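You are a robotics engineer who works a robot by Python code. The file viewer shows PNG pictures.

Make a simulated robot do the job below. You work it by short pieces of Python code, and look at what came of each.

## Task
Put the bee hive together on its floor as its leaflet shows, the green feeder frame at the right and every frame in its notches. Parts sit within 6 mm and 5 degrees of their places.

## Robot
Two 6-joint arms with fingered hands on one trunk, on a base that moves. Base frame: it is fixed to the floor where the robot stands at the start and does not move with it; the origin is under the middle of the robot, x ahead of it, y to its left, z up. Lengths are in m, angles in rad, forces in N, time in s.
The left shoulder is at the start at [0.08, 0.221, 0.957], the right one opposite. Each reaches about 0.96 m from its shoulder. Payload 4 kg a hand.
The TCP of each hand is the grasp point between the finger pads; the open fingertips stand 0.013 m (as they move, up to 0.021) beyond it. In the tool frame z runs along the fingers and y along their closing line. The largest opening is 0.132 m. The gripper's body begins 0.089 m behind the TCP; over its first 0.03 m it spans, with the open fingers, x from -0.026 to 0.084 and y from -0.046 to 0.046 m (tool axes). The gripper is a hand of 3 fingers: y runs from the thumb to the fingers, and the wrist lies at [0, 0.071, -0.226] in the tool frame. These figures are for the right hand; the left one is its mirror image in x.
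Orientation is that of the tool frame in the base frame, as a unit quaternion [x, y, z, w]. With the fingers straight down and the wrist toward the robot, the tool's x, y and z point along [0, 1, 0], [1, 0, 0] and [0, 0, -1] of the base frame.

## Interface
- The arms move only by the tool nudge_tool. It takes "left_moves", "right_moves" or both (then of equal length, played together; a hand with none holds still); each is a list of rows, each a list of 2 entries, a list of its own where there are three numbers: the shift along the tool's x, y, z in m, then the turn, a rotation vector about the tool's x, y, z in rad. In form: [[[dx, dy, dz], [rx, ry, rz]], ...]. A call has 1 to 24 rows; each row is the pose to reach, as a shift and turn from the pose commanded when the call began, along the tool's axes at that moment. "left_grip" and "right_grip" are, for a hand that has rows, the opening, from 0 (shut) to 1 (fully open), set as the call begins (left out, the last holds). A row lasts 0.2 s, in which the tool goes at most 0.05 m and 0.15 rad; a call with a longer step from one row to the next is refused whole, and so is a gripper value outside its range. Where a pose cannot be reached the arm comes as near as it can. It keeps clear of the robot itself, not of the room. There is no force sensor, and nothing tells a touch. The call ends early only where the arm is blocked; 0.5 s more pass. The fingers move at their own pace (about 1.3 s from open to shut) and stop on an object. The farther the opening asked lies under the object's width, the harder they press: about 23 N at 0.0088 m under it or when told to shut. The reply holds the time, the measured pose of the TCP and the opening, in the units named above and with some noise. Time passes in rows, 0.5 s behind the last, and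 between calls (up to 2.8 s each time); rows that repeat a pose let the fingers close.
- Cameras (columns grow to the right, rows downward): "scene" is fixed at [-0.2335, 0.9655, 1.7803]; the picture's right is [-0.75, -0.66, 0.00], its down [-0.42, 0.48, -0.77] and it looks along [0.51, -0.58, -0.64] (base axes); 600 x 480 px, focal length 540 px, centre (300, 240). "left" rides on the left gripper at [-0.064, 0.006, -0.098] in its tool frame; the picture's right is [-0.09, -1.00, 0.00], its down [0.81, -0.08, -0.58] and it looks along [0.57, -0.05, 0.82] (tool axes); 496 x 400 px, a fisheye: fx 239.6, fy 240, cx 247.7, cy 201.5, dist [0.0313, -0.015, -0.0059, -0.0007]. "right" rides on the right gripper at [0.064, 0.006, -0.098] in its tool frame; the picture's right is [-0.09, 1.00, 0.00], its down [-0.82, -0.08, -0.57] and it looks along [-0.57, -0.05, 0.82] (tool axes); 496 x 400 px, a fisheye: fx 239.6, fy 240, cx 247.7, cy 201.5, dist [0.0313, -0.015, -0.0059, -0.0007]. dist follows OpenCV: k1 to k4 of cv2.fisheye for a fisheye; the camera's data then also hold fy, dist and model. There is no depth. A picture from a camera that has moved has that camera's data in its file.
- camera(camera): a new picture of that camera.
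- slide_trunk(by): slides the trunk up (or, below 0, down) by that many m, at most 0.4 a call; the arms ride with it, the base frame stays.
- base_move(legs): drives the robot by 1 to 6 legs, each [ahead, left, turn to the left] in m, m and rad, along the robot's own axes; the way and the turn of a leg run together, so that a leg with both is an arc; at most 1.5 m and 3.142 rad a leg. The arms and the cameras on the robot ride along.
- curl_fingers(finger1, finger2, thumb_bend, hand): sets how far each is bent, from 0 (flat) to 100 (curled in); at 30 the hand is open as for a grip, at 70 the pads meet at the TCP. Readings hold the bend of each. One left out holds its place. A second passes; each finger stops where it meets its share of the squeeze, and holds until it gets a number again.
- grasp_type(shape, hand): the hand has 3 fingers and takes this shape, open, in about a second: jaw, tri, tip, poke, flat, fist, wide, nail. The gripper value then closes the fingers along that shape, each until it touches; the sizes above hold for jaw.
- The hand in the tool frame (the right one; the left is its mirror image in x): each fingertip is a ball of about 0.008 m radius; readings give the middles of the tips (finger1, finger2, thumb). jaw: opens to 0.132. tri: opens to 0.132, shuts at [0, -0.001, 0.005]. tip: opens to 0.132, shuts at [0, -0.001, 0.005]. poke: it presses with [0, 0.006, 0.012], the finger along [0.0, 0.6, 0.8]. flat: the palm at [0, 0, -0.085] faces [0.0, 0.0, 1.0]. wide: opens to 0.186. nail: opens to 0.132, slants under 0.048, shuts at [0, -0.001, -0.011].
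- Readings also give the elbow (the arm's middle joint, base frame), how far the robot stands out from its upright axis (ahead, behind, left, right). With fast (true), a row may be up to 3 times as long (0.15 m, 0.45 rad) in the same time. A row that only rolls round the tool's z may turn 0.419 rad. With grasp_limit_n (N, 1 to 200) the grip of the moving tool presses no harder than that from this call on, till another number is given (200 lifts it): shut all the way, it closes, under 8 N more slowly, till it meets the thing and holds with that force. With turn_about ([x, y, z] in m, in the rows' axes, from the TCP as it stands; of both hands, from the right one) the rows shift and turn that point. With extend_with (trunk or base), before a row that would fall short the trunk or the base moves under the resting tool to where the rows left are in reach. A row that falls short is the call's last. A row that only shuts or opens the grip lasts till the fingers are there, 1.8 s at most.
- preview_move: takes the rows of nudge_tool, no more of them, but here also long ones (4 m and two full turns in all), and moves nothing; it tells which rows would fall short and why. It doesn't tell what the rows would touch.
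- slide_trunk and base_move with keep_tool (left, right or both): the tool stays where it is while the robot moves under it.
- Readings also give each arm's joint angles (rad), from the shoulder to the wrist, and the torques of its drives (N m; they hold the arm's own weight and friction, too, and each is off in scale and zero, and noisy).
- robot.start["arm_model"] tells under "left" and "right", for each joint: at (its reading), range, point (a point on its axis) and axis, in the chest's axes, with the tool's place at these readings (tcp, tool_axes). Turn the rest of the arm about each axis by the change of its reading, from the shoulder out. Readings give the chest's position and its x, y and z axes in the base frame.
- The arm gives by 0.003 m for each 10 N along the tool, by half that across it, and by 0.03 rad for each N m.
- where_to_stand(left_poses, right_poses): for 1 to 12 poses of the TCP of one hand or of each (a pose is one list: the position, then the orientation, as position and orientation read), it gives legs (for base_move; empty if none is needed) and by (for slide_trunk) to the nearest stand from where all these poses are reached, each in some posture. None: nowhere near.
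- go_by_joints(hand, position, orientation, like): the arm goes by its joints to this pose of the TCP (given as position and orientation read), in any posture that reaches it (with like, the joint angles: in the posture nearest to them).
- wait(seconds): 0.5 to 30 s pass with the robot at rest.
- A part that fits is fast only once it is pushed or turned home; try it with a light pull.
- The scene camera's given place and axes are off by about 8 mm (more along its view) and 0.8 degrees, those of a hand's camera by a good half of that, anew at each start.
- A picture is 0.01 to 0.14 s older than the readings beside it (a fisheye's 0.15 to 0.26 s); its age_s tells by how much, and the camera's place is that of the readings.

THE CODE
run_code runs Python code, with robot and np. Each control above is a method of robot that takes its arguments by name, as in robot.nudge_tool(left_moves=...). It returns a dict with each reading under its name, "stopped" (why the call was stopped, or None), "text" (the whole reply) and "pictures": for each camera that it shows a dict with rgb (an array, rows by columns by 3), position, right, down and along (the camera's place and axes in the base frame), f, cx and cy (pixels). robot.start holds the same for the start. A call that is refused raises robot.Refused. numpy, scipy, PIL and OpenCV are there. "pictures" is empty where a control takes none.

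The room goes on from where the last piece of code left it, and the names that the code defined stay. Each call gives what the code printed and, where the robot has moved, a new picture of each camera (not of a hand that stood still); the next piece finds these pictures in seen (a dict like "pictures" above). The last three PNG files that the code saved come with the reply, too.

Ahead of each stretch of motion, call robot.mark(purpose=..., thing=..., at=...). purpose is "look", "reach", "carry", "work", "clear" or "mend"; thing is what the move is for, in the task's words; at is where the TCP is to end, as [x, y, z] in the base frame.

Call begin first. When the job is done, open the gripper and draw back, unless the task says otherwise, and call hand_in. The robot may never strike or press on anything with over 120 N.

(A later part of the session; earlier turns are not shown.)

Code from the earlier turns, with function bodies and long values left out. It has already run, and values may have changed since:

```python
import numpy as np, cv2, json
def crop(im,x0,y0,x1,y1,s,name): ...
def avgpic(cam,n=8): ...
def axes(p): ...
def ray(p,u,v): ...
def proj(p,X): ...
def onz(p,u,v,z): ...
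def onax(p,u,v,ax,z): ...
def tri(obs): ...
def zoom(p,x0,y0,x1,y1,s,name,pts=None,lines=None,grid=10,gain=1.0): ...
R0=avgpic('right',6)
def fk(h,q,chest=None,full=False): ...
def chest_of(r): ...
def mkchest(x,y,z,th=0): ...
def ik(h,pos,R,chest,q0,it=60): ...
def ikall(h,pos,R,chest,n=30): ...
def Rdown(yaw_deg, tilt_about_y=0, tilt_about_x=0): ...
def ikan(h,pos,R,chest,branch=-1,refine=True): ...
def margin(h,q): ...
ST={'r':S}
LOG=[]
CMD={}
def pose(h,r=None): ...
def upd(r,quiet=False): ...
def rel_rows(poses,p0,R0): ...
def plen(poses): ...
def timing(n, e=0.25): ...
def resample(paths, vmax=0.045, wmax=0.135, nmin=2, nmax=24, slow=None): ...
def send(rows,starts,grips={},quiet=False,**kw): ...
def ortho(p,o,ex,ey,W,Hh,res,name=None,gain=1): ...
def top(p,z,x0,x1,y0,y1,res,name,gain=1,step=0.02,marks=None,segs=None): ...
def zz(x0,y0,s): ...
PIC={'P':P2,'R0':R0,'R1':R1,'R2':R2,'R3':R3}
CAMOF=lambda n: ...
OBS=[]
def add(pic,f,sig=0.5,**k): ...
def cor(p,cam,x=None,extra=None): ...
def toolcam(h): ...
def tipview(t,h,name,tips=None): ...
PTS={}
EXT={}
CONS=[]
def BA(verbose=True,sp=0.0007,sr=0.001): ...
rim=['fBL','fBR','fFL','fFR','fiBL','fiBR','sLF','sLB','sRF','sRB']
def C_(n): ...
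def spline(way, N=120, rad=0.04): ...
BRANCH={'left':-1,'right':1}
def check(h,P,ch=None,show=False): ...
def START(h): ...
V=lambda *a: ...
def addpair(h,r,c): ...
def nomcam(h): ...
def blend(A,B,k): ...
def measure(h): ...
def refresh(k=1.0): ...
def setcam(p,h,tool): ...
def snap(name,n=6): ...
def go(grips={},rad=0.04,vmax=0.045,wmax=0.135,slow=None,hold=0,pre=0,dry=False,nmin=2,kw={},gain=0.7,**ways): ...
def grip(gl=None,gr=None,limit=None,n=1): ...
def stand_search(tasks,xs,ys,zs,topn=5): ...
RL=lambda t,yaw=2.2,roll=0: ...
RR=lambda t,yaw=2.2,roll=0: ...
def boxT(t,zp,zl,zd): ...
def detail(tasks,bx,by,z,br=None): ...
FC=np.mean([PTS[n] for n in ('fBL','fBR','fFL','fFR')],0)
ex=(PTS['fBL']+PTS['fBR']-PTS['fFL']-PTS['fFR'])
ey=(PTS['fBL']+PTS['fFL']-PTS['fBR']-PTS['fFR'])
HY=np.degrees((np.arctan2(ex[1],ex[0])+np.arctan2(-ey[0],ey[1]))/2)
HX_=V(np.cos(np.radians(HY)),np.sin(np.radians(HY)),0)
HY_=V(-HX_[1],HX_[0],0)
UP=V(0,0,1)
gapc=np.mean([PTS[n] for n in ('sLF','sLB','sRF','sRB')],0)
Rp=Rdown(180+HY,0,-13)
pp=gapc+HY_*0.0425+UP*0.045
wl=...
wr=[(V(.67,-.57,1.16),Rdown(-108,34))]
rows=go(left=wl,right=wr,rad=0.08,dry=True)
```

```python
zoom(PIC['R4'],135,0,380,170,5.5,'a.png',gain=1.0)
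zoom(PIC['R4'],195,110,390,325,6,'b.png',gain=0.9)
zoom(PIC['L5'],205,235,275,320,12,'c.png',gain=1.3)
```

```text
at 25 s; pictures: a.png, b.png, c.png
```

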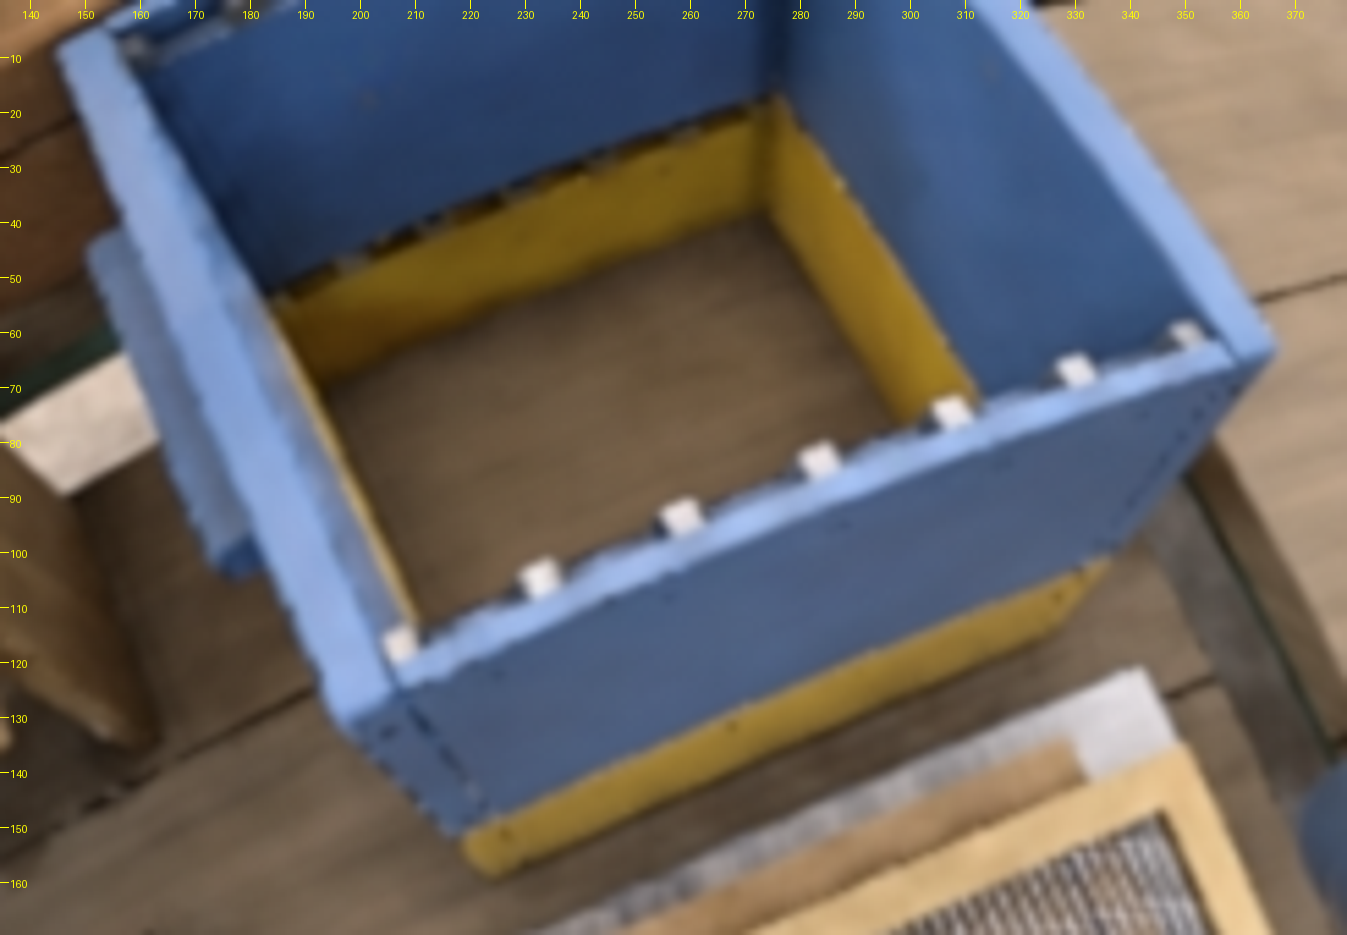

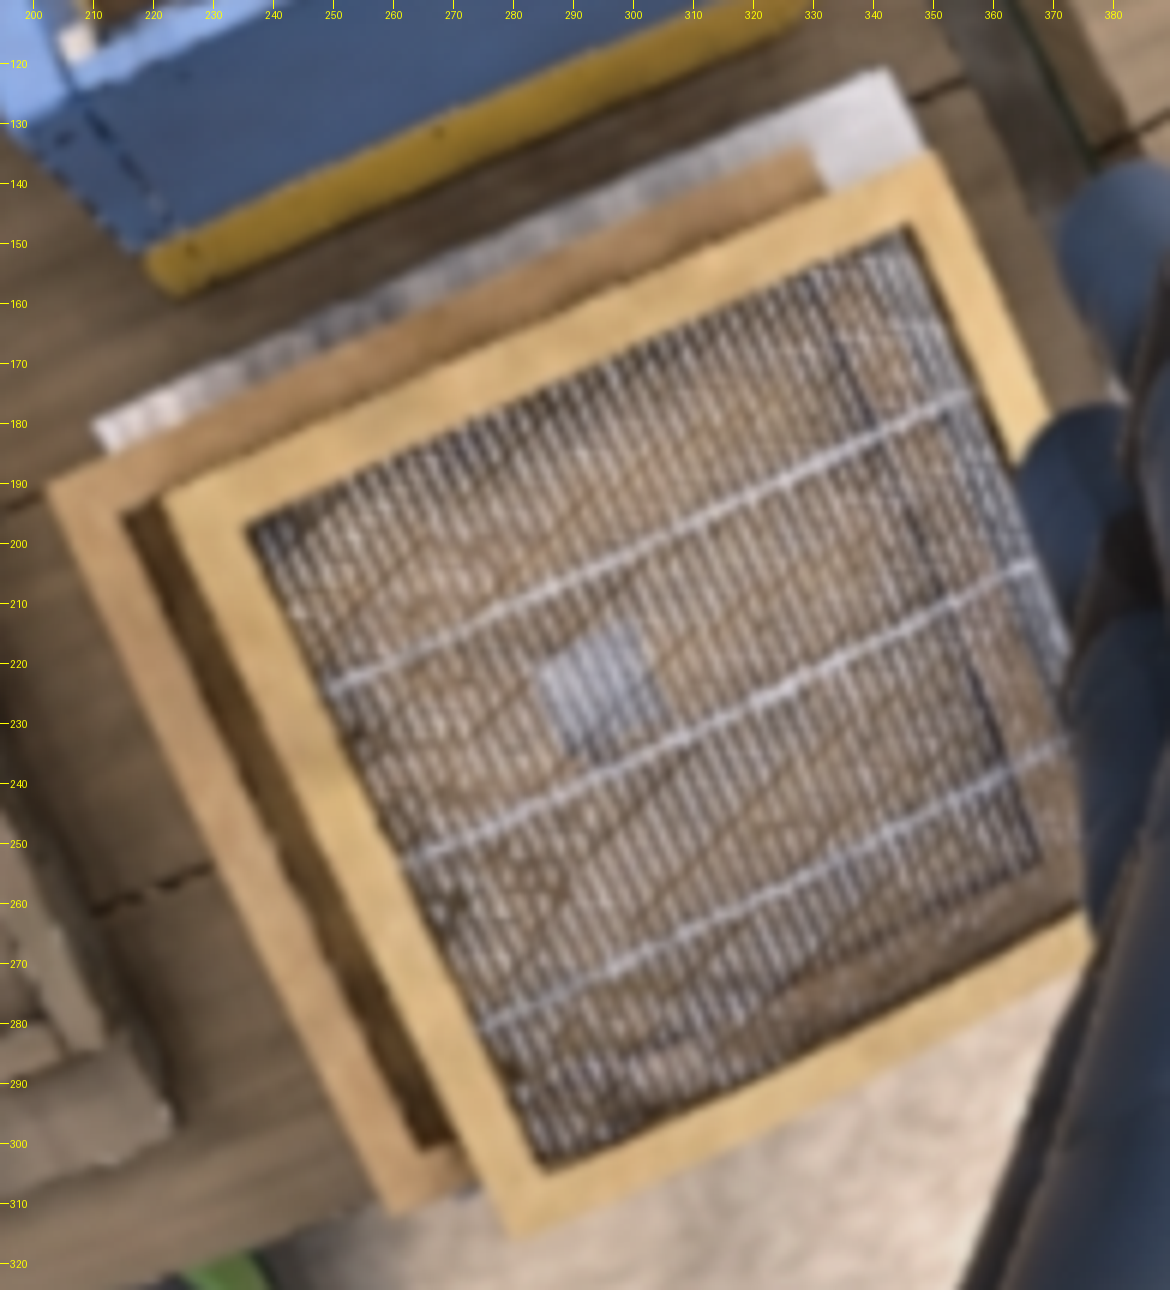

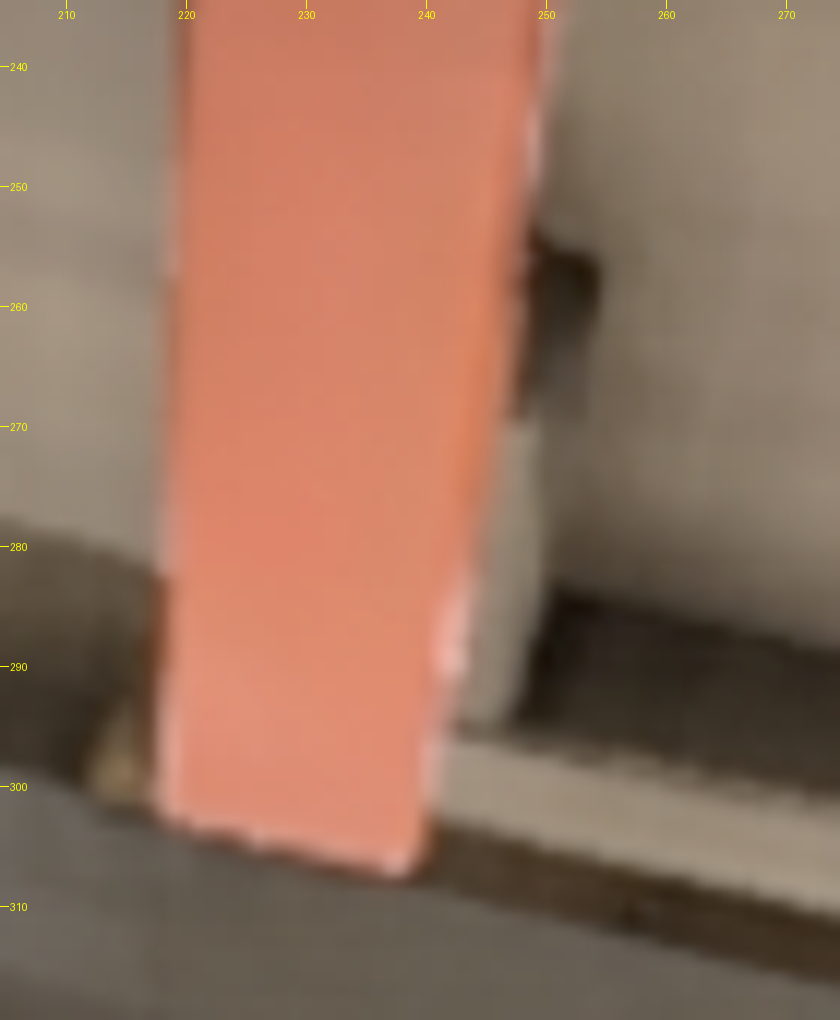

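```python
add('L5',zz(185,0,8),0.7,lFL=(82,104),fFL=(606,70),sLF=(521,915),sLB=(742,944),hFR=(314,1163),hFL=(632,1199))
add('L5',zz(185,240,5),0.6,lFR=(60,178),fiBR=(1224,412),fBR=(1232,452))
add('L5',zz(205,235,12),0.5,hBR=(155,820),hBL=(422,882),sRB=(550,425))
add('R4',zz(115,160,7.5),0.6,fBR=(355,78),fiBR=(323,162),fFR=(732,935),sRF=(548,998),sRB=(530,948),lFR=(820,1035),hBL=(470,1007),hBR=(500,1065),hFL=(108,1130),hFR=(135,1190))
add('R4',zz(135,0,5.5),0.6,bBL=(55,50),bFL=(335,728),bFR=(1279,350),y0FL=(495,880),b0FL=(447,838))
add('R4',zz(195,110,6),0.5,oBL=(91,424),oBR=(885,66),cBL=(45,485),cBR=(807,143),cFL=(393,1217),eBL=(162,496),eFL=(517,1243),eiBL=(245,526),eiFL=(547,1175),ciBL=(119,514))
add('R3',zz(325,190,8),0.5,oBL=(123,128),cBL=(97,190),cFL=(146,1088),ciBL=(172,252),eBL=(242,243),eiBL=(312,312))
add('P',zz(340,100,10),0.7,cBL=(187,477),eBL=(290,415),eiBL=(368,412))
add('R2',zz(400,170,6),0.8,oBR=(565,95),cBR=(547,155))
add('R1',zz(290,160,8),0.5,cFL=(315,358),eFL=(255,482),eFR=(197,995),eiFL=(310,528),oFL=(240,345),o0FL=(212,275))
add('R0',zz(248,200,5),0.5,cFL=(520,297),eFL=(468,383),eFR=(385,660),eiFL=(505,410),oFL=(455,275),o0FL=(427,202))
OBS[:]=[o for o in OBS if not (o[0]=='R0' and o[1] in ('bFR','bFL'))]
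def same(names,k=2,s=0.0004): return lambda X:(np.array([X[n][k] for n in names])-np.mean([X[n][k] for n in names]))/s
CONS+= [same(['bBL','bFL']),same(['oBL','oBR','oFL']),same(['cBL','cBR','cFL','ciBL']),same(['eBL','eFL','eFR','eiBL','eiFL']),same(['oFL','o0FL'],0),same(['oFL','o0FL'],1)]
BA()
```

```text
cost 78.49372881341495 459
scene [-0.0008 -0.0002 -0.029   0.0062  0.0097  0.0052]
right [ 0.0026  0.0027  0.0048 -0.0004  0.0034  0.0024]
left [ 0.0032  0.0007 -0.0058 -0.0014  0.0034 -0.0016]
L1 [ 0.0004 -0.0005 -0.0002 -0.0003 -0.0001  0.0001]
L2 [ 0.0001  0.0007  0.0019  0.0001 -0.0005  0.0004]
L3 [-0.0003 -0.0002 -0.0006  0.      0.0004 -0.0001]
L5 [-0.0006 -0.0003 -0.0001  0.0001  0.0001 -0.0002]
R0 [ 0.0002  0.0003  0.0002 -0.0002 -0.0002  0.0004]
R1 [ 0.0001 -0.0003  0.0002 -0.0003 -0.0001  0.0001]
R2 [ 0.      0.0001 -0.0001 -0.0001 -0.      0.0001]
R3 [ 0.0003  0.0015 -0.0018  0.0013 -0.0002 -0.0003]
R4 [-0.0002 -0.0011  0.0006 -0.0006 -0.0001 -0.0002]
R2 {'sLB': [-1.1, 0.3], 'sRB': [1.2, 0.7]}
R3 {}
P {'sLF': [0.3, -1.3], 'sRF': [0.4, -1.0]}
R0 {'b0FL': [1.4, -0.0]}
L1 {}
L2 {}
L3 {'t1': [0.4, 1.0]}
L5 {}
R4 {'fFR': [1.0, -0.6]}
R1 {}
tips [[0.5, -0.9], [-0.2, -0.2], [-0.3, 1.9], [0.8, -2.3], [1.0, -1.0], [-0.4, -0.5], [-0.8, -0.7], [-0.4, 0.7], [1.1, 1.3], [-0.3, -0.6], [0.1, 1.2], [0.7, 0.9]]
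b0FL [ 0.7722 -0.5322  0.8142]
bBL [ 1.0409 -0.5233  0.9713]
bBR [ 1.0503 -0.7902  0.9714]
bFL [ 0.7709 -0.5324  0.9714]
bFR [ 0.7805 -0.8015  0.9714]
cBL [ 0.7144 -0.4789  0.8187]
cBR [ 0.7224 -0.7515  0.8187]
cFL [ 0.4416 -0.4886  0.8187]
ciBL [ 0.6958 -0.4986  0.8187]
eBL [ 0.6958 -0.5154  0.8318]
eFL [ 0.423  -0.5242  0.8315]
eFR [ 0.4303 -0.7879  0.8317]
eiBL [ 0.6762 -0.5357  0.8318]
eiFL [ 0.4428 -0.5438  0.8318]
fBL [ 0.7878 -0.1341  0.7839]
fBR [ 0.7964 -0.4046  0.7839]
fFL [ 0.5169 -0.1435  0.7839]
fFR [ 0.5257 -0.4132  0.7839]
fiBL [ 0.7721 -0.1523  0.7839]
fiBR [ 0.7781 -0.3865  0.7838]
gBL [0.6643 0.2333 0.8812]
gBR [0.6659 0.2125 0.8812]
gp1 [0.5895 0.2142 0.8812]
gp2 [0.5894 0.2257 0.8812]
gp3 [0.6292 0.2273 0.8812]
gp4 [0.6298 0.2151 0.8812]
hBL [ 0.5416 -0.3468  0.8284]
hBR [ 0.5229 -0.3475  0.8292]
hFL [ 0.537  -0.2115  0.828 ]
hFR [ 0.519  -0.2123  0.8307]
lFL [ 0.468  -0.1454  0.7637]
lFR [ 0.4778 -0.4148  0.7636]
o0FL [ 0.4243 -0.5003  0.7538]
oBL [ 0.7305 -0.4963  0.7944]
oBR [ 0.7415 -0.8012  0.7944]
oFL [ 0.4243 -0.5003  0.7944]
r0FL [0.5873 0.3291 0.7204]
rBL [0.7243 0.3344 0.7383]
rBR [0.7257 0.3158 0.7383]
rFL [0.5867 0.3289 0.7383]
rFR [0.588  0.3111 0.7383]
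sLB [ 0.5372 -0.2079  0.7838]
sLF [ 0.5197 -0.2082  0.7839]
sRB [ 0.5413 -0.3489  0.7839]
sRF [ 0.5242 -0.349   0.7839]
t1 [0.5313 0.4042 0.7202]
t2 [0.6901 0.4085 0.7202]
t3 [0.8518 0.4149 0.7201]
tBL [1.006  0.4205 0.7201]
y0FL [ 0.7727 -0.5349  0.7203]
y1BL [0.963  0.2889 0.8818]
y1BR [0.9654 0.266  0.8818]
y2BL [0.9643 0.2442 0.8818]
y2BR [0.966  0.2246 0.8818]
at 25 s; pictures: none, as the robot has not moved
```

```python
FC=np.mean([PTS[n] for n in ('fBL','fBR','fFL','fFR')],0)
ex=(PTS['fBL']+PTS['fBR']-PTS['fFL']-PTS['fFR']); ey=(PTS['fBL']+PTS['fFL']-PTS['fBR']-PTS['fFR'])
HY=np.degrees((np.arctan2(ex[1],ex[0])+np.arctan2(-ey[0],ey[1]))/2); print(FC,HY,np.linalg.norm(ex)/2,np.linalg.norm(ey)/2)
HX_=V(np.cos(np.radians(HY)),np.sin(np.radians(HY)),0); HY_=V(-HX_[1],HX_[0],0)
gapc=np.mean([PTS[n] for n in ('sLF','sLB','sRF','sRB')],0); hc=np.mean([PTS[n] for n in ('hFL','hFR','hBL','hBR')],0)
d=gapc-hc; print(d)
T5=PIC['L5']['tool']; t5=T5[0]+EXT['L5'][:3]
HB=[T5[1].T@(PTS[n]-t5) for n in ('hFL','hFR','hBL','hBR')]
final=(t5+d-UP*0.001,T5[1])
go(left=[(final[0]+UP*0.022,final[1])],vmax=0.015)
snap('L6'); snap('R5'); L6=C_('L6')
zoom(L6,195,60,310,340,4.5,'a.png',pts=[PTS[n] for n in rim+['lFL','lFR']],gain=1.2)
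zoom(C_('R5'),115,265,230,330,10,'b.png',pts=[PTS[n] for n in rim+['lFL','lFR']],gain=1.0)
```

```text
[ 0.6567 -0.2738  0.7839] 1.877587992384242 0.2709452081900722 0.270270112103538
[ 0.0005  0.001  -0.0452]
t 25.8 rows 2 stopped None chest z 1.3375
   left [ 0.5303 -0.2355  0.8042] err mm [0.3 0.8 1.6] deg [0.08 0.01 0.06] w 0.0157 q [-0.81  0.76  0.    0.78 -0.36 -1.24 -2.22]
at 26 s; pictures: scene, left, a.png, b.png
```

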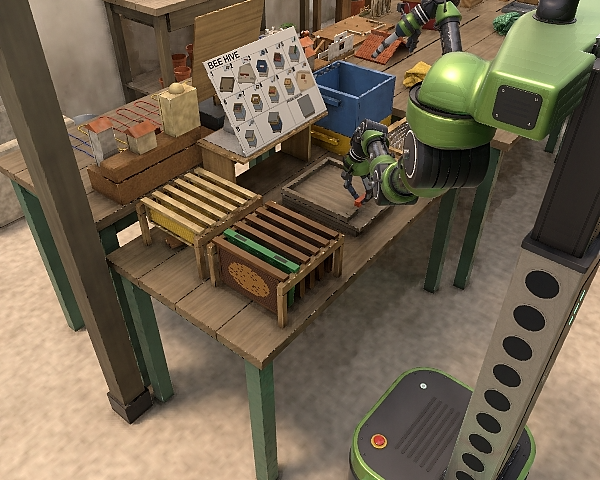

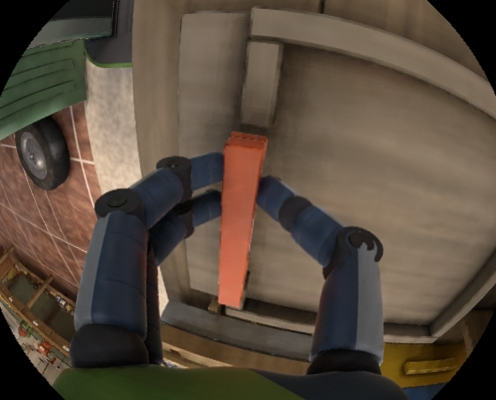

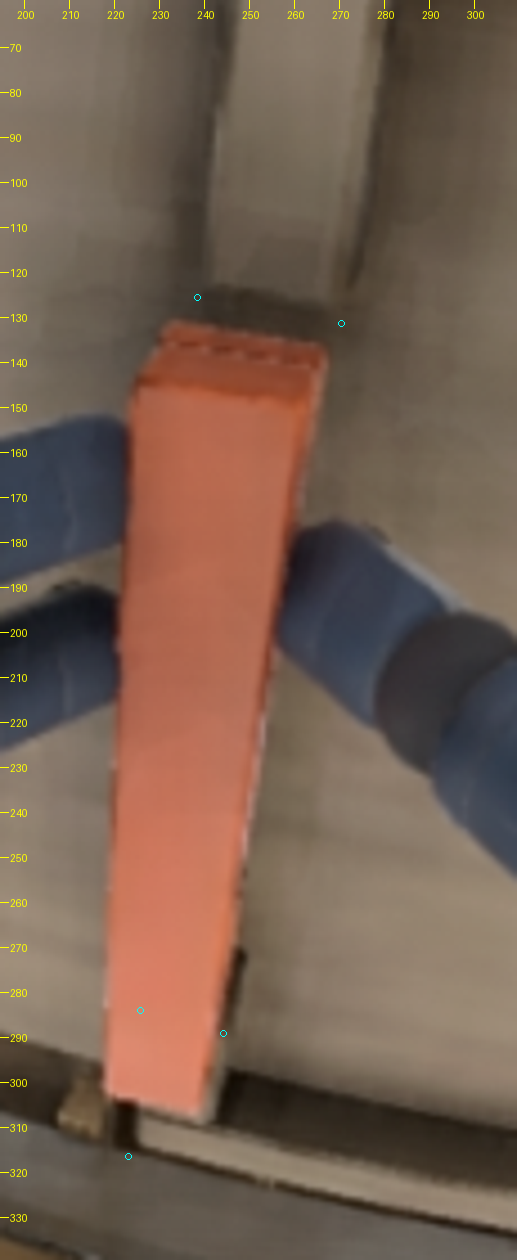

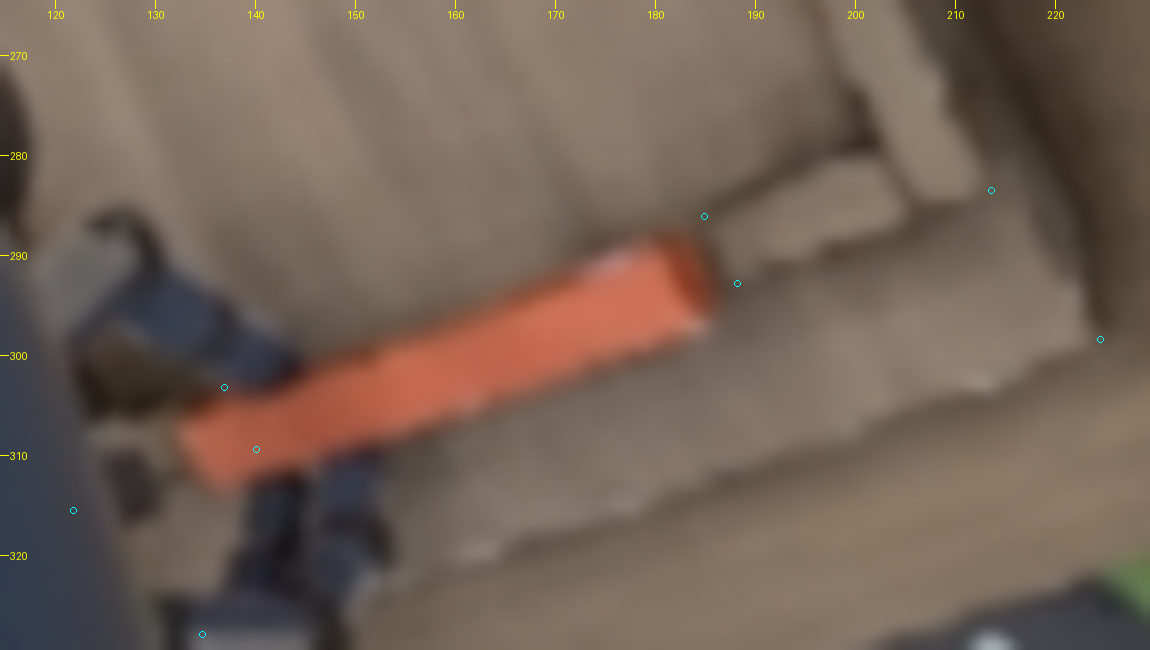

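```python
f=zz(195,60,4.5); T6=PIC['L6']['tool']
hb=[T6[0]+T6[1]@b for b in HB]; print('block top',np.array(hb))
for z in (.783,.785): print('stub edge',onz(L6,*f(207,283),z),onz(L6,*f(335,303),z))
for z in (.789,.791): print('block bottom near',onz(L6,*f(168,321),z),onz(L6,*f(328,346),z))
print('far stub bottom corner',onz(L6,*f(246,955),.765),onz(C_('L5'),*zz(205,235,12)(603,255),.765))
print('far top',onz(L6,*f(104,1097),hb[3][2]),onz(L6,*f(201,1118),hb[2][2]))
```

```text
block top [[ 0.5377 -0.2097  0.8054]
 [ 0.5197 -0.2105  0.8081]
 [ 0.5425 -0.345   0.8056]
 [ 0.5238 -0.3456  0.8064]]
stub edge [ 0.5205 -0.2065  0.783 ] [ 0.536  -0.2058  0.783 ]
stub edge [ 0.5209 -0.2059  0.785 ] [ 0.5361 -0.2052  0.785 ]
block bottom near [ 0.5178 -0.2101  0.789 ] [ 0.5366 -0.2091  0.789 ]
block bottom near [ 0.5183 -0.2094  0.791 ] [ 0.5368 -0.2084  0.791 ]
far stub bottom corner [ 0.5412 -0.3464  0.765 ] [ 0.5412 -0.3496  0.765 ]
far top [ 0.5238 -0.3468  0.8064] [ 0.542  -0.3456  0.8056]
at 26 s; pictures: none, as the robot has not moved
```

```python
c=CMD['left']
go(left=[(T6[0]+V(0,.0004,-.0238),c[1])],vmax=0.012,gain=0.0)
print(ST['r']['left_joint torques'],LOG[-2]['left_joint torques'])
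snap('L7'); snap('R5')
zoom(C_('L7'),195,60,310,340,4.5,'a.png',gain=1.2)
zoom(C_('R5'),115,265,230,330,10,'b.png',gain=1.0)
```

```text
t 26.8 rows 3 stopped None chest z 1.3367
   left [ 0.532  -0.235   0.7821] err mm [1.7 0.1 1.7] deg [-0.11 -0.12 -0.13] w 0.0159 q [-0.81  0.78  0.    0.67 -0.38 -1.16 -2.19]
[-2.98, 31.83, 0.01, 6.25, -0.01, -0.04, -0.3] [-2.39, 33.51, 0.01, 7.56, 0.01, -0.14, -0.37]
at 27 s; pictures: scene, left, a.png, b.png
```

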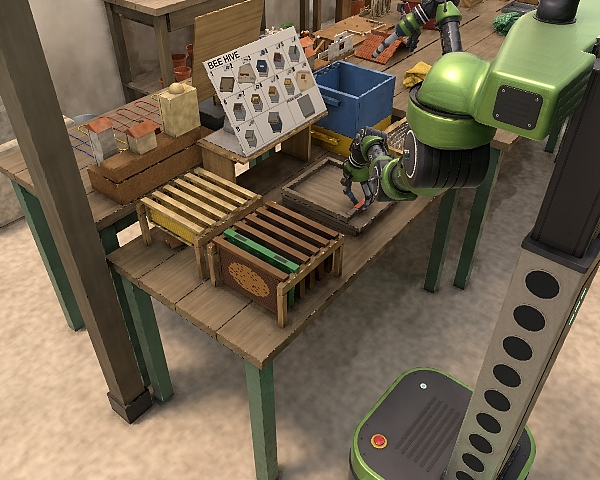

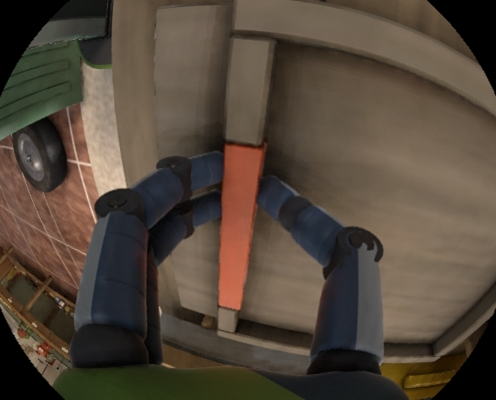

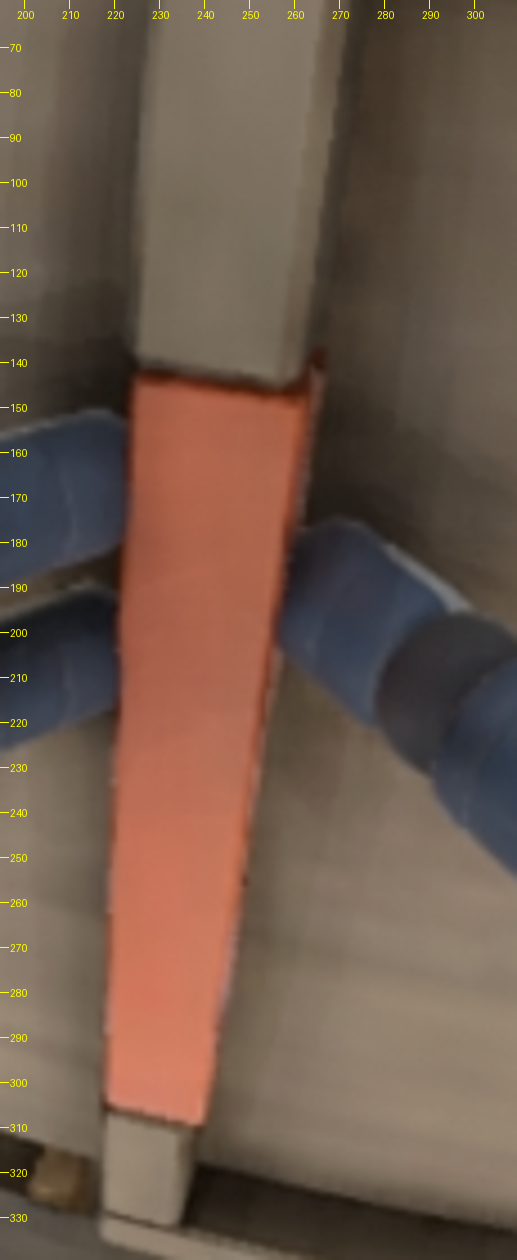

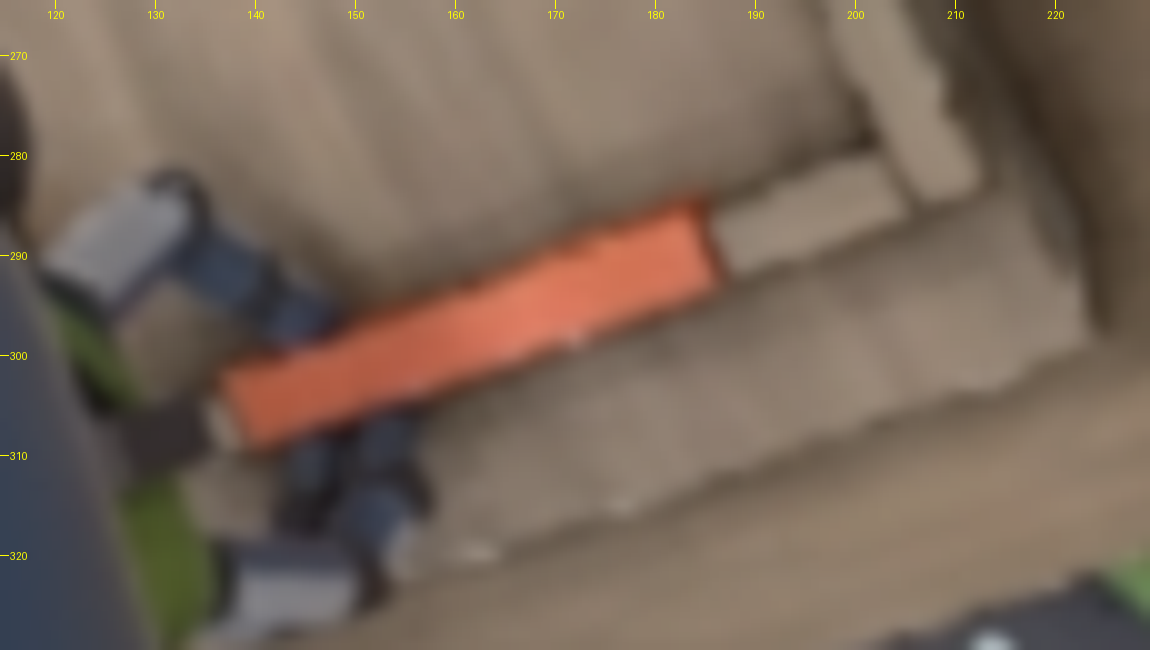

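```python
Pc=C_('P'); print('legs',onz(Pc,426,291,0),onz(Pc,438,293,0),onz(Pc,456,287,0),onz(Pc,468,287,0))
print(onz(C_('R0'),291,181,0),onz(C_('R0'),299,180,0),onz(C_('R0'),274,200,0),onz(C_('R0'),283,199,0))
print('bench right edge',onz(C_('R4'),352,110,.72),onz(C_('R0'),310,313,.72),'other table',onz(C_('R4'),352,80,.74))
zoom(PIC['P3'],380,150,520,320,6,'a.png')
zoom(R0,240,160,340,340,6,'b.png')
for by in (-.42,-.46,-.5):
    for bx in (.18,.22,.26):
        print(bx,by,[(t,stand_search(boxT(t,.955,1.02,.935),[bx],[by],np.arange(1.4,1.59,.02),1)[0][::3]) for t in (15,20,25,30)])
```

```text
legs [ 0.478 -0.796  0.   ] [ 0.4282 -0.821   0.    ] [ 0.383  -0.9127  0.    ] [ 0.3395 -0.9499  0.    ]
[ 0.4523 -0.8061  0.    ] [ 0.4958 -0.8036  0.    ] [ 0.3571 -0.921   0.    ] [ 0.4078 -0.919   0.    ]
bench right edge [ 0.7702 -0.8749  0.72  ] [ 0.4164 -0.8749  0.72  ] other table [ 0.8392 -0.9047  0.74  ]
0.18 -0.42 [(15, (-0.18, 1.46)), (20, (-0.05, 1.5)), (25, (-0.0, 1.5)), (30, (0.08, 1.52))]
0.22 -0.42 [(15, (-0.07, 1.54)), (20, (-0.02, 1.56)), (25, (0.06, 1.56)), (30, (0.1, 1.56))]
0.26 -0.42 [(15, (-0.04, 1.58)), (20, (0.0, 1.58)), (25, (0.04, 1.58)), (30, (0.07, 1.58))]
0.18 -0.46 [(15, (-0.05, 1.5)), (20, (0.03, 1.52)), (25, (0.1, 1.52)), (30, (0.11, 1.54))]
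0.22 -0.46 [(15, (0.03, 1.56)), (20, (0.08, 1.56)), (25, (0.11, 1.58)), (30, (0.08, 1.58))]
0.26 -0.46 [(15, (0.03, 1.58)), (20, (0.07, 1.58)), (25, (0.07, 1.58)), (30, (0.01, 1.58))]
0.18 -0.5 [(15, (0.02, 1.52)), (20, (0.08, 1.52)), (25, (0.09, 1.54)), (30, (0.06, 1.56))]
0.22 -0.5 [(15, (0.07, 1.56)), (20, (0.12, 1.58)), (25, (0.06, 1.58)), (30, (0.01, 1.58))]
0.26 -0.5 [(15, (0.06, 1.58)), (20, (0.06, 1.58)), (25, (-0.0, 1.58)), (30, (-0.07, 1.58))]
at 27 s; pictures: a.png, b.png
```

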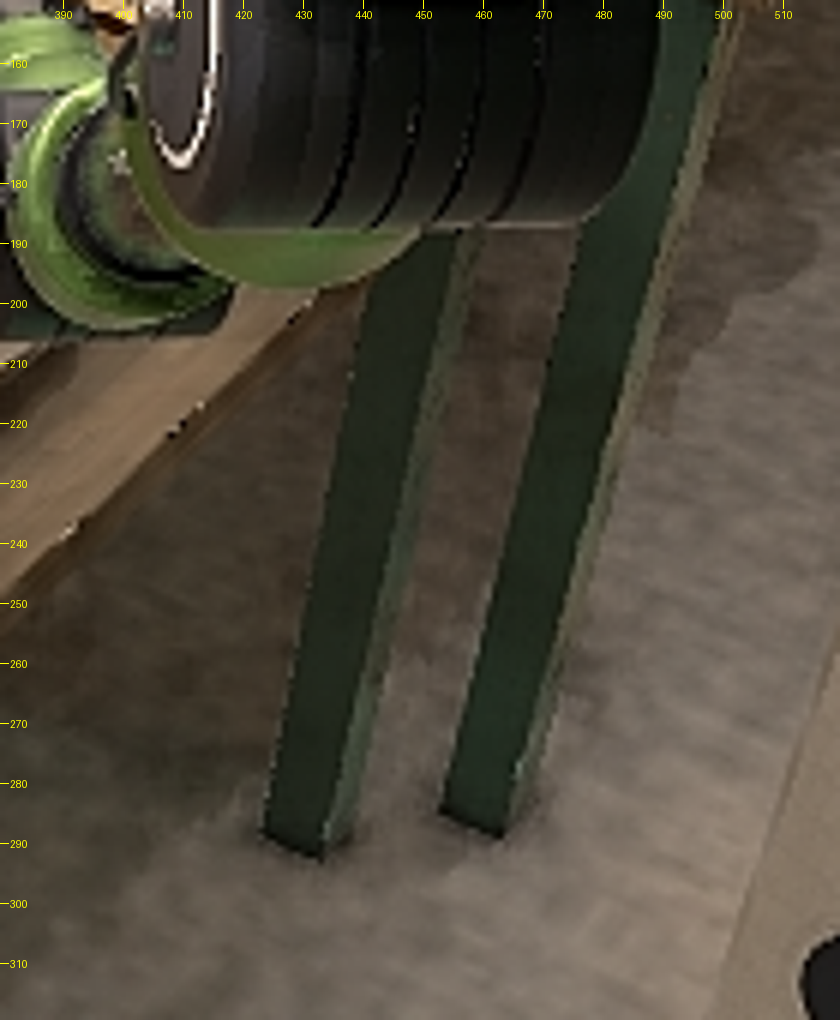

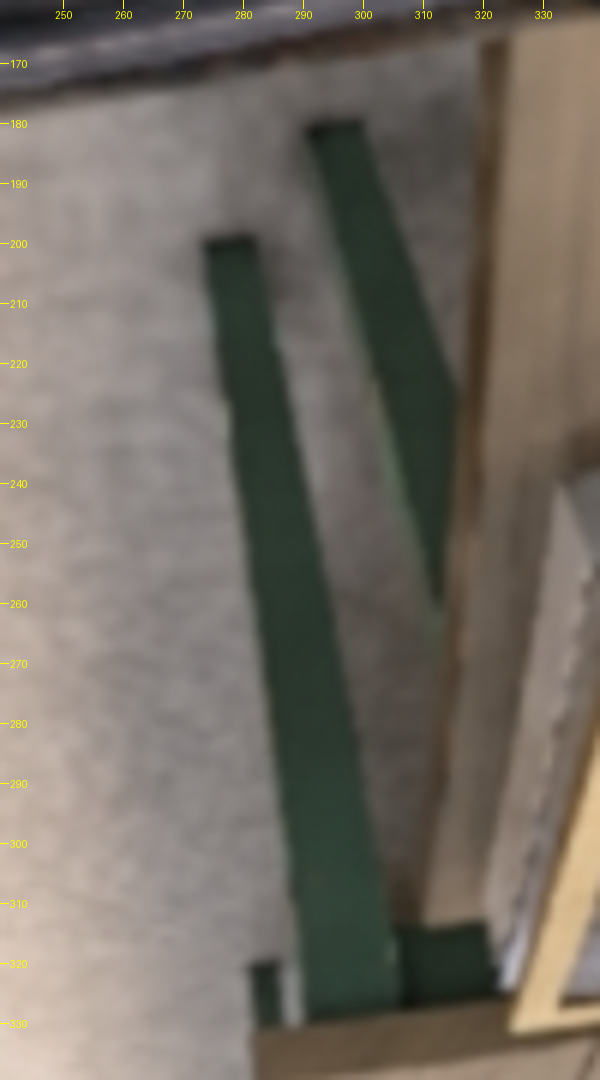

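```python
def jpath(h,qs,N=120,rad=0.25,ch=None):
    ch=ch or chest_of(ST['r']); Q=np.array(qs); L=np.linalg.norm(np.diff(Q,axis=0),axis=1); c=np.r_[0,np.cumsum(L)]
    lin=lambda s:np.array([np.interp(s,c,Q[:,k]) for k in range(7)]); out=[]
    for s in np.linspace(0,c[-1],N):
        q=lin(s)
        for i in range(1,len(Q)-1):
            r=min(rad,L[i-1]/2,L[i]/2)
            if abs(s-c[i])<r: t=(s-c[i]+r)/(2*r); q=(1-t)**2*lin(c[i]-r)+2*t*(1-t)*Q[i]+t*t*lin(c[i]+r)
        out.append(fk(h,q,ch))
    return out
def qof(h,T,ch=None):
    ch=ch or chest_of(ST['r']); q=ikan(h,T[0],T[1],ch,BRANCH[h]); 
    if margin(h,q)>0.01: q=ik(h,T[0],T[1],ch,q)[0]
    return q
c=CMD['left']; qa=qof('left',c); qb=qof('left',(c[0]+V(0,.003,.07),c[1]))
qm=np.array([-.47,.45,0,1.65,0.1,-1.25,-0.3]); P=jpath('left',[qa,qb,qm])
for p,R in P[::12]+P[-1:]: print(p,R[:,2],R[:,1])
rows=go(left=P,dry=True)
```

```text
[ 0.5303 -0.2351  0.7804] [-0.2291 -0.0105 -0.9733] [-0.9726 -0.0391  0.2294]
[ 0.5327 -0.2349  0.8259] [-0.2271 -0.0143 -0.9738] [-0.9727 -0.0449  0.2275]
[ 0.5385 -0.2406  0.8543] [-0.2165 -0.1323 -0.9673] [-0.9626 -0.1362  0.2341]
[ 0.5569 -0.254   0.8701] [-0.1607 -0.3517 -0.9222] [-0.9111 -0.3065  0.2756]
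[ 0.5797 -0.2628  0.892 ] [-0.0651 -0.5469 -0.8347] [-0.8197 -0.4477  0.3573]
[ 0.605  -0.2646  0.9196] [ 0.0604 -0.6984 -0.7132] [-0.6989 -0.5397  0.4694]
[ 0.6313 -0.2581  0.9514] [ 0.2053 -0.7966 -0.5687] [-0.5605 -0.572   0.5989]
[ 0.6567 -0.2428  0.9854] [ 0.3581 -0.8369 -0.414 ] [-0.4171 -0.5401  0.731 ]
[ 0.6797 -0.2189  1.0197] [ 0.508  -0.8203 -0.2628] [-0.2806 -0.4461  0.8499]
[ 0.6988 -0.1876  1.0525] [ 0.6457 -0.7529 -0.1277] [-0.1611 -0.2978  0.9409]
[ 0.712  -0.1536  1.0797] [ 0.7549 -0.6552 -0.0274] [-0.0727 -0.1251  0.9895]
 check left min margin 0.65 at 2/22 lowest elbow [0.2562 0.1286 1.0161]
rows 22 every row is in reach
at 27 s; pictures: scene
```

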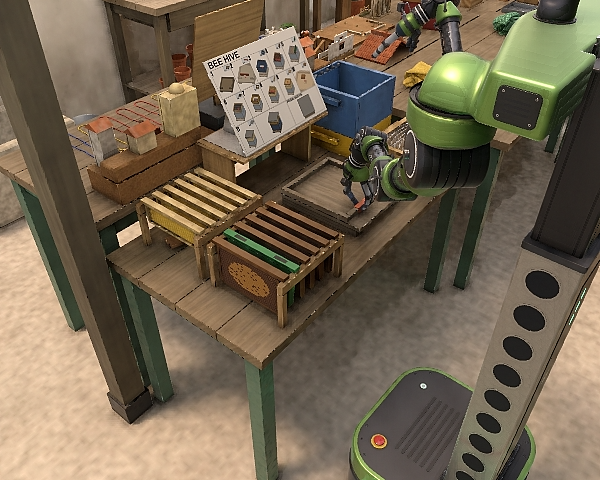

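```python
robot.mark(purpose='clear',thing='red entrance block',at=[.712,-.154,1.08])
grip(gl=0.24)
go(left=P,gain=1.0)
snap('R5'); zoom(C_('R5'),115,265,230,330,10,'b.png',gain=1.0)
assert ST['ok']
robot.mark(purpose='reach',thing='blue brood box',at=[.93,-.62,1.31])
r=upd(robot.slide_trunk(by=0.23)); print([l for l in r['text'].split('\n') if 'short' in l or 'trunk' in l])
r=upd(robot.base_move(legs=[[0.222,-0.463,0.0]])); print([l for l in r['text'].split('\n') if 'short' in l or 'bump' in l])
refresh(1.0); snap('R6'); snap('L8'); snap('P4')
```

```text
t 28.5 left [ 0.5311 -0.2367  0.7853] w 0.0323 [[-0.0124, 0.0237, 0.005], [0.0114, 0.0235, 0.0044], [-0.0004, -0.0252, 0.0041]] [-1.27, 26.78, 0.09, 5.19, -0.33, 0.09, -0.26]
t 33.5 rows 22 stopped None chest z 1.3365
   left [ 0.7127 -0.1534  1.0796] err mm [ 0.6  0.2 -0.1] deg [ 0.08 -0.1  -0.16] w 0.0305 q [-0.48  0.44  0.    1.66  0.09 -1.25 -0.3 ]
t 36.6 stopped None base [-0.0017, -0.0018, -0.001] chest [0.0039, -0.0023, 1.5669]
  left [ 0.7124 -0.1533  1.3091] y [-0.078 -0.126  0.989] z [ 0.752 -0.659 -0.025] w 0.0305 q [-0.47  0.44  0.    1.66  0.1  -1.25 -0.3 ]
  right [ 0.6698 -0.5682  1.3879] y [-0.309 -0.951 -0.001] z [ 0.531 -0.171 -0.83 ] w 0.132 q [ 0.7   0.88  0.    1.49 -2.2   1.92 -1.63]
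['trunk travel left (down, up): [-0.821, 0.019]']
t 40.4 stopped None base [0.2219, -0.4608, -0.0] chest [0.2261, -0.4647, 1.568]
  left [ 0.9338 -0.6148  1.3091] y [-0.076 -0.126  0.989] z [ 0.757 -0.653 -0.025] w 0.0305 q [-0.48  0.44  0.    1.66  0.09 -1.25 -0.3 ]
  right [ 0.8932 -1.0311  1.3875] y [-0.307 -0.952 -0.001] z [ 0.532 -0.171 -0.829] w 0.132 q [ 0.7   0.88  0.    1.48 -2.2   1.92 -1.62]
[]
at 40 s; pictures: scene, right, left, b.png
```

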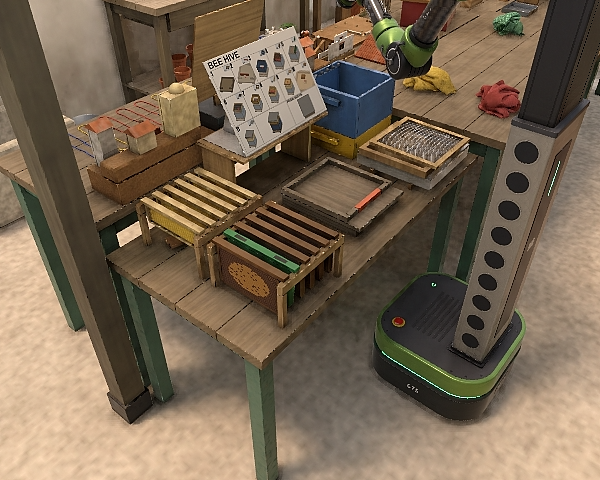

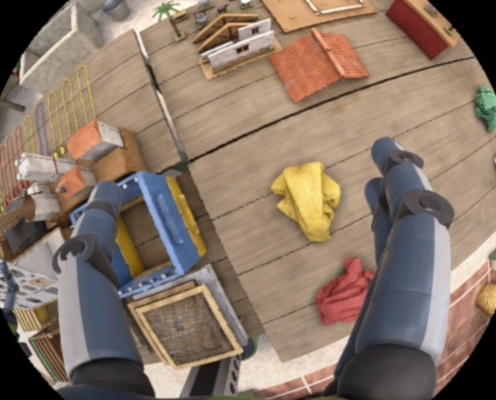

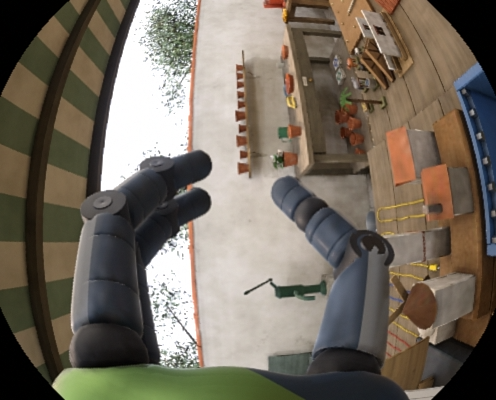

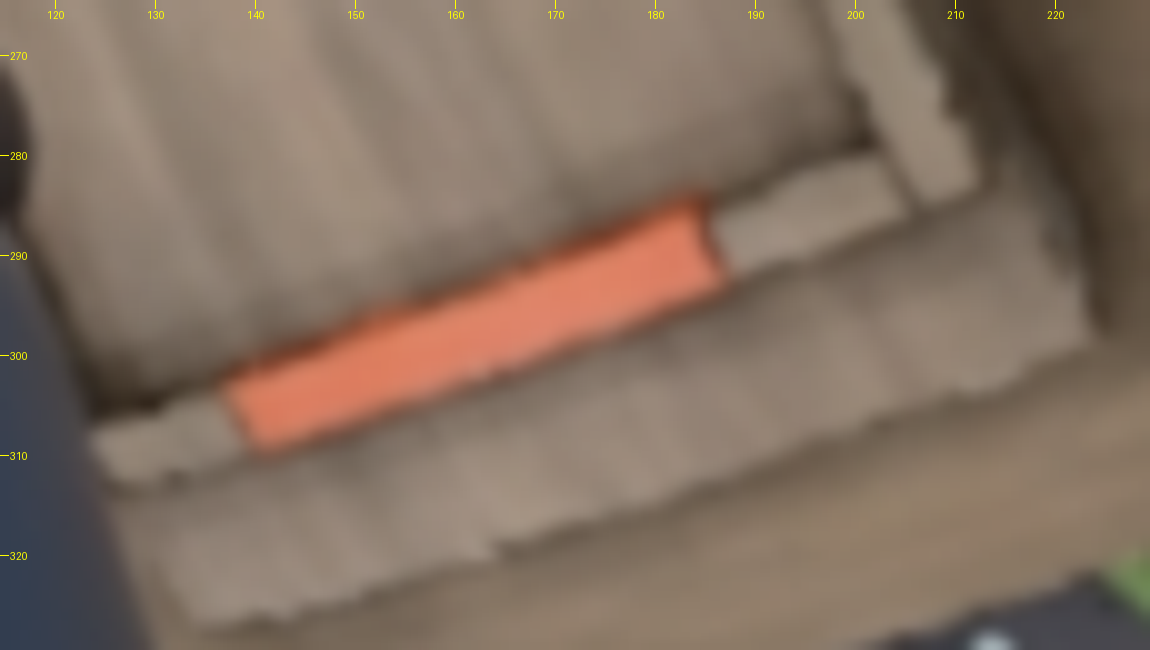

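```python
BC=np.mean([PTS[n] for n in ('bBL','bBR','bFL','bFR')],0); BY=2.0
def dirs(yaw): a=np.radians(yaw); return V(np.cos(a),np.sin(a),0),V(-np.sin(a),np.cos(a),0)
bx_,by_=dirs(BY); print(BC)
print('wall',onz(C_('R4'),*zz(135,0,5.5)(393,690),.9714),onz(C_('R4'),*zz(135,0,5.5)(1232,368),.9714))
print('cleat',tri([(C_('R4'),*zz(135,0,5.5)(212,560)),(C_('R3'),*zz(325,30,7)(300,778))]),tri([(C_('R4'),*zz(135,0,5.5)(88,252)),(C_('R3'),*zz(325,30,7)(190,345))]))
TB_=22
gL=(BC+by_*0.1265-UP*0.011,RL(TB_,BY)); gR=(BC-by_*0.1265-UP*0.011,RR(TB_,BY))
hL=(gL[0]+V(-.01,0,.07),gL[1]); hR=(gR[0]+V(-.01,0,.07),gR[1])
PL=jpath('left',[qof('left',CMD['left']),qof('left',hL)]); PR=jpath('right',[qof('right',CMD['right']),qof('right',hR)])
for a,b in list(zip(PL,PR))[::17]: print(a[0],a[1][:,2],b[0])
rows=go(left=PL,right=PR,dry=True)
```

```text
[ 0.9107 -0.6618  0.9713]
wall [ 0.774  -0.5485  0.9714] [ 0.7794 -0.7841  0.9714]
cleat (array([ 0.8425, -0.5133,  0.944 ]), [array([0., 0.]), array([ 0., -0.])]) (array([ 0.9716, -0.5082,  0.9418]), [array([-0. , -0.4]), array([-0.1,  0.4])])
[ 0.9345 -0.6142  1.3092] [ 0.756  -0.6541 -0.0254] [ 0.8935 -1.0308  1.3873]
[ 0.9538 -0.6002  1.283 ] [ 0.8527 -0.5196 -0.0538] [ 0.9126 -1.0014  1.3384]
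[ 0.9673 -0.5834  1.2483] [ 0.9171 -0.3722 -0.143 ] [ 0.9266 -0.9692  1.2881]
[ 0.9726 -0.5661  1.2065] [ 0.9315 -0.2286 -0.2832] [ 0.9349 -0.9349  1.2368]
[ 0.968  -0.5509  1.1603] [ 0.8837 -0.1052 -0.4562] [ 0.9372 -0.8989  1.1849]
[ 0.9529 -0.5397  1.1131] [ 0.7696 -0.017  -0.6383] [ 0.9331 -0.862   1.1329]
[ 0.9283 -0.5342  1.0686] [ 0.5947  0.0246 -0.8036] [ 0.9224 -0.8249  1.0812]
[ 0.8963 -0.5354  1.0303] [ 0.3744  0.013  -0.9272] [ 0.9051 -0.7882  1.0303]
 check left min margin 0.77 at 0/21 lowest elbow [ 0.478  -0.3321  1.2469]
 check right min margin 0.10 at 0/21 lowest elbow [ 0.4974 -0.7508  1.2502]
rows 21 every row is in reach
at 40 s; pictures: scene
```

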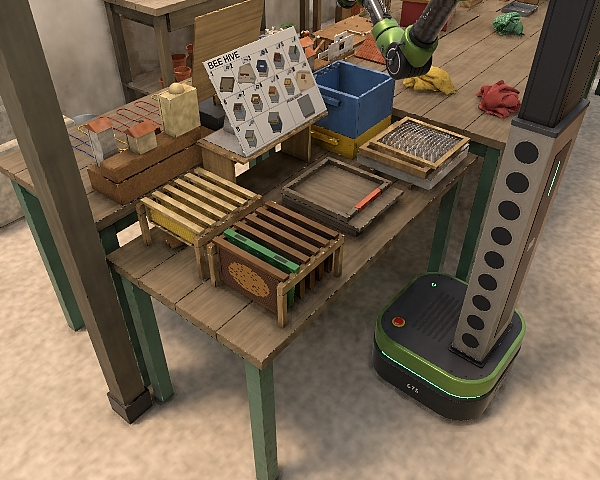

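```python
robot.mark(purpose='reach',thing='blue brood box',at=gL[0].tolist())
go(left=PL,right=PR,grips={'left':.34,'right':.34},hold=1,kw={'grasp_limit_n':200})
snap('L9'); snap('R7')
bp=[PTS[n] for n in ('bBL','bBR','bFL','bFR','b0FL','y0FL','eBL','cBL','oBL','oBR','cBR')]
zoom(C_('L9'),0,0,496,400,2.7,'a.png',pts=bp,grid=20); zoom(C_('R7'),0,0,496,400,2.7,'b.png',pts=bp,grid=20)
```

```text
t 45.3 rows 22 stopped None chest z 1.5667
   left [ 0.8952 -0.534   1.03  ] err mm [-1.1  1.4 -0.4] deg [0.03 0.11 0.01] w 0.0443 q [-0.42  0.48  0.    1.16  0.54 -1.06  1.76]
   right [ 0.9039 -0.7866  1.0309] err mm [-1.2  1.6  0.6] deg [ 0.01 -0.02 -0.01] w 0.0442 q [ 0.33  0.46  0.    1.2  -2.36  1.6  -2.03]
at 45 s; pictures: scene, right, left, a.png, b.png
```

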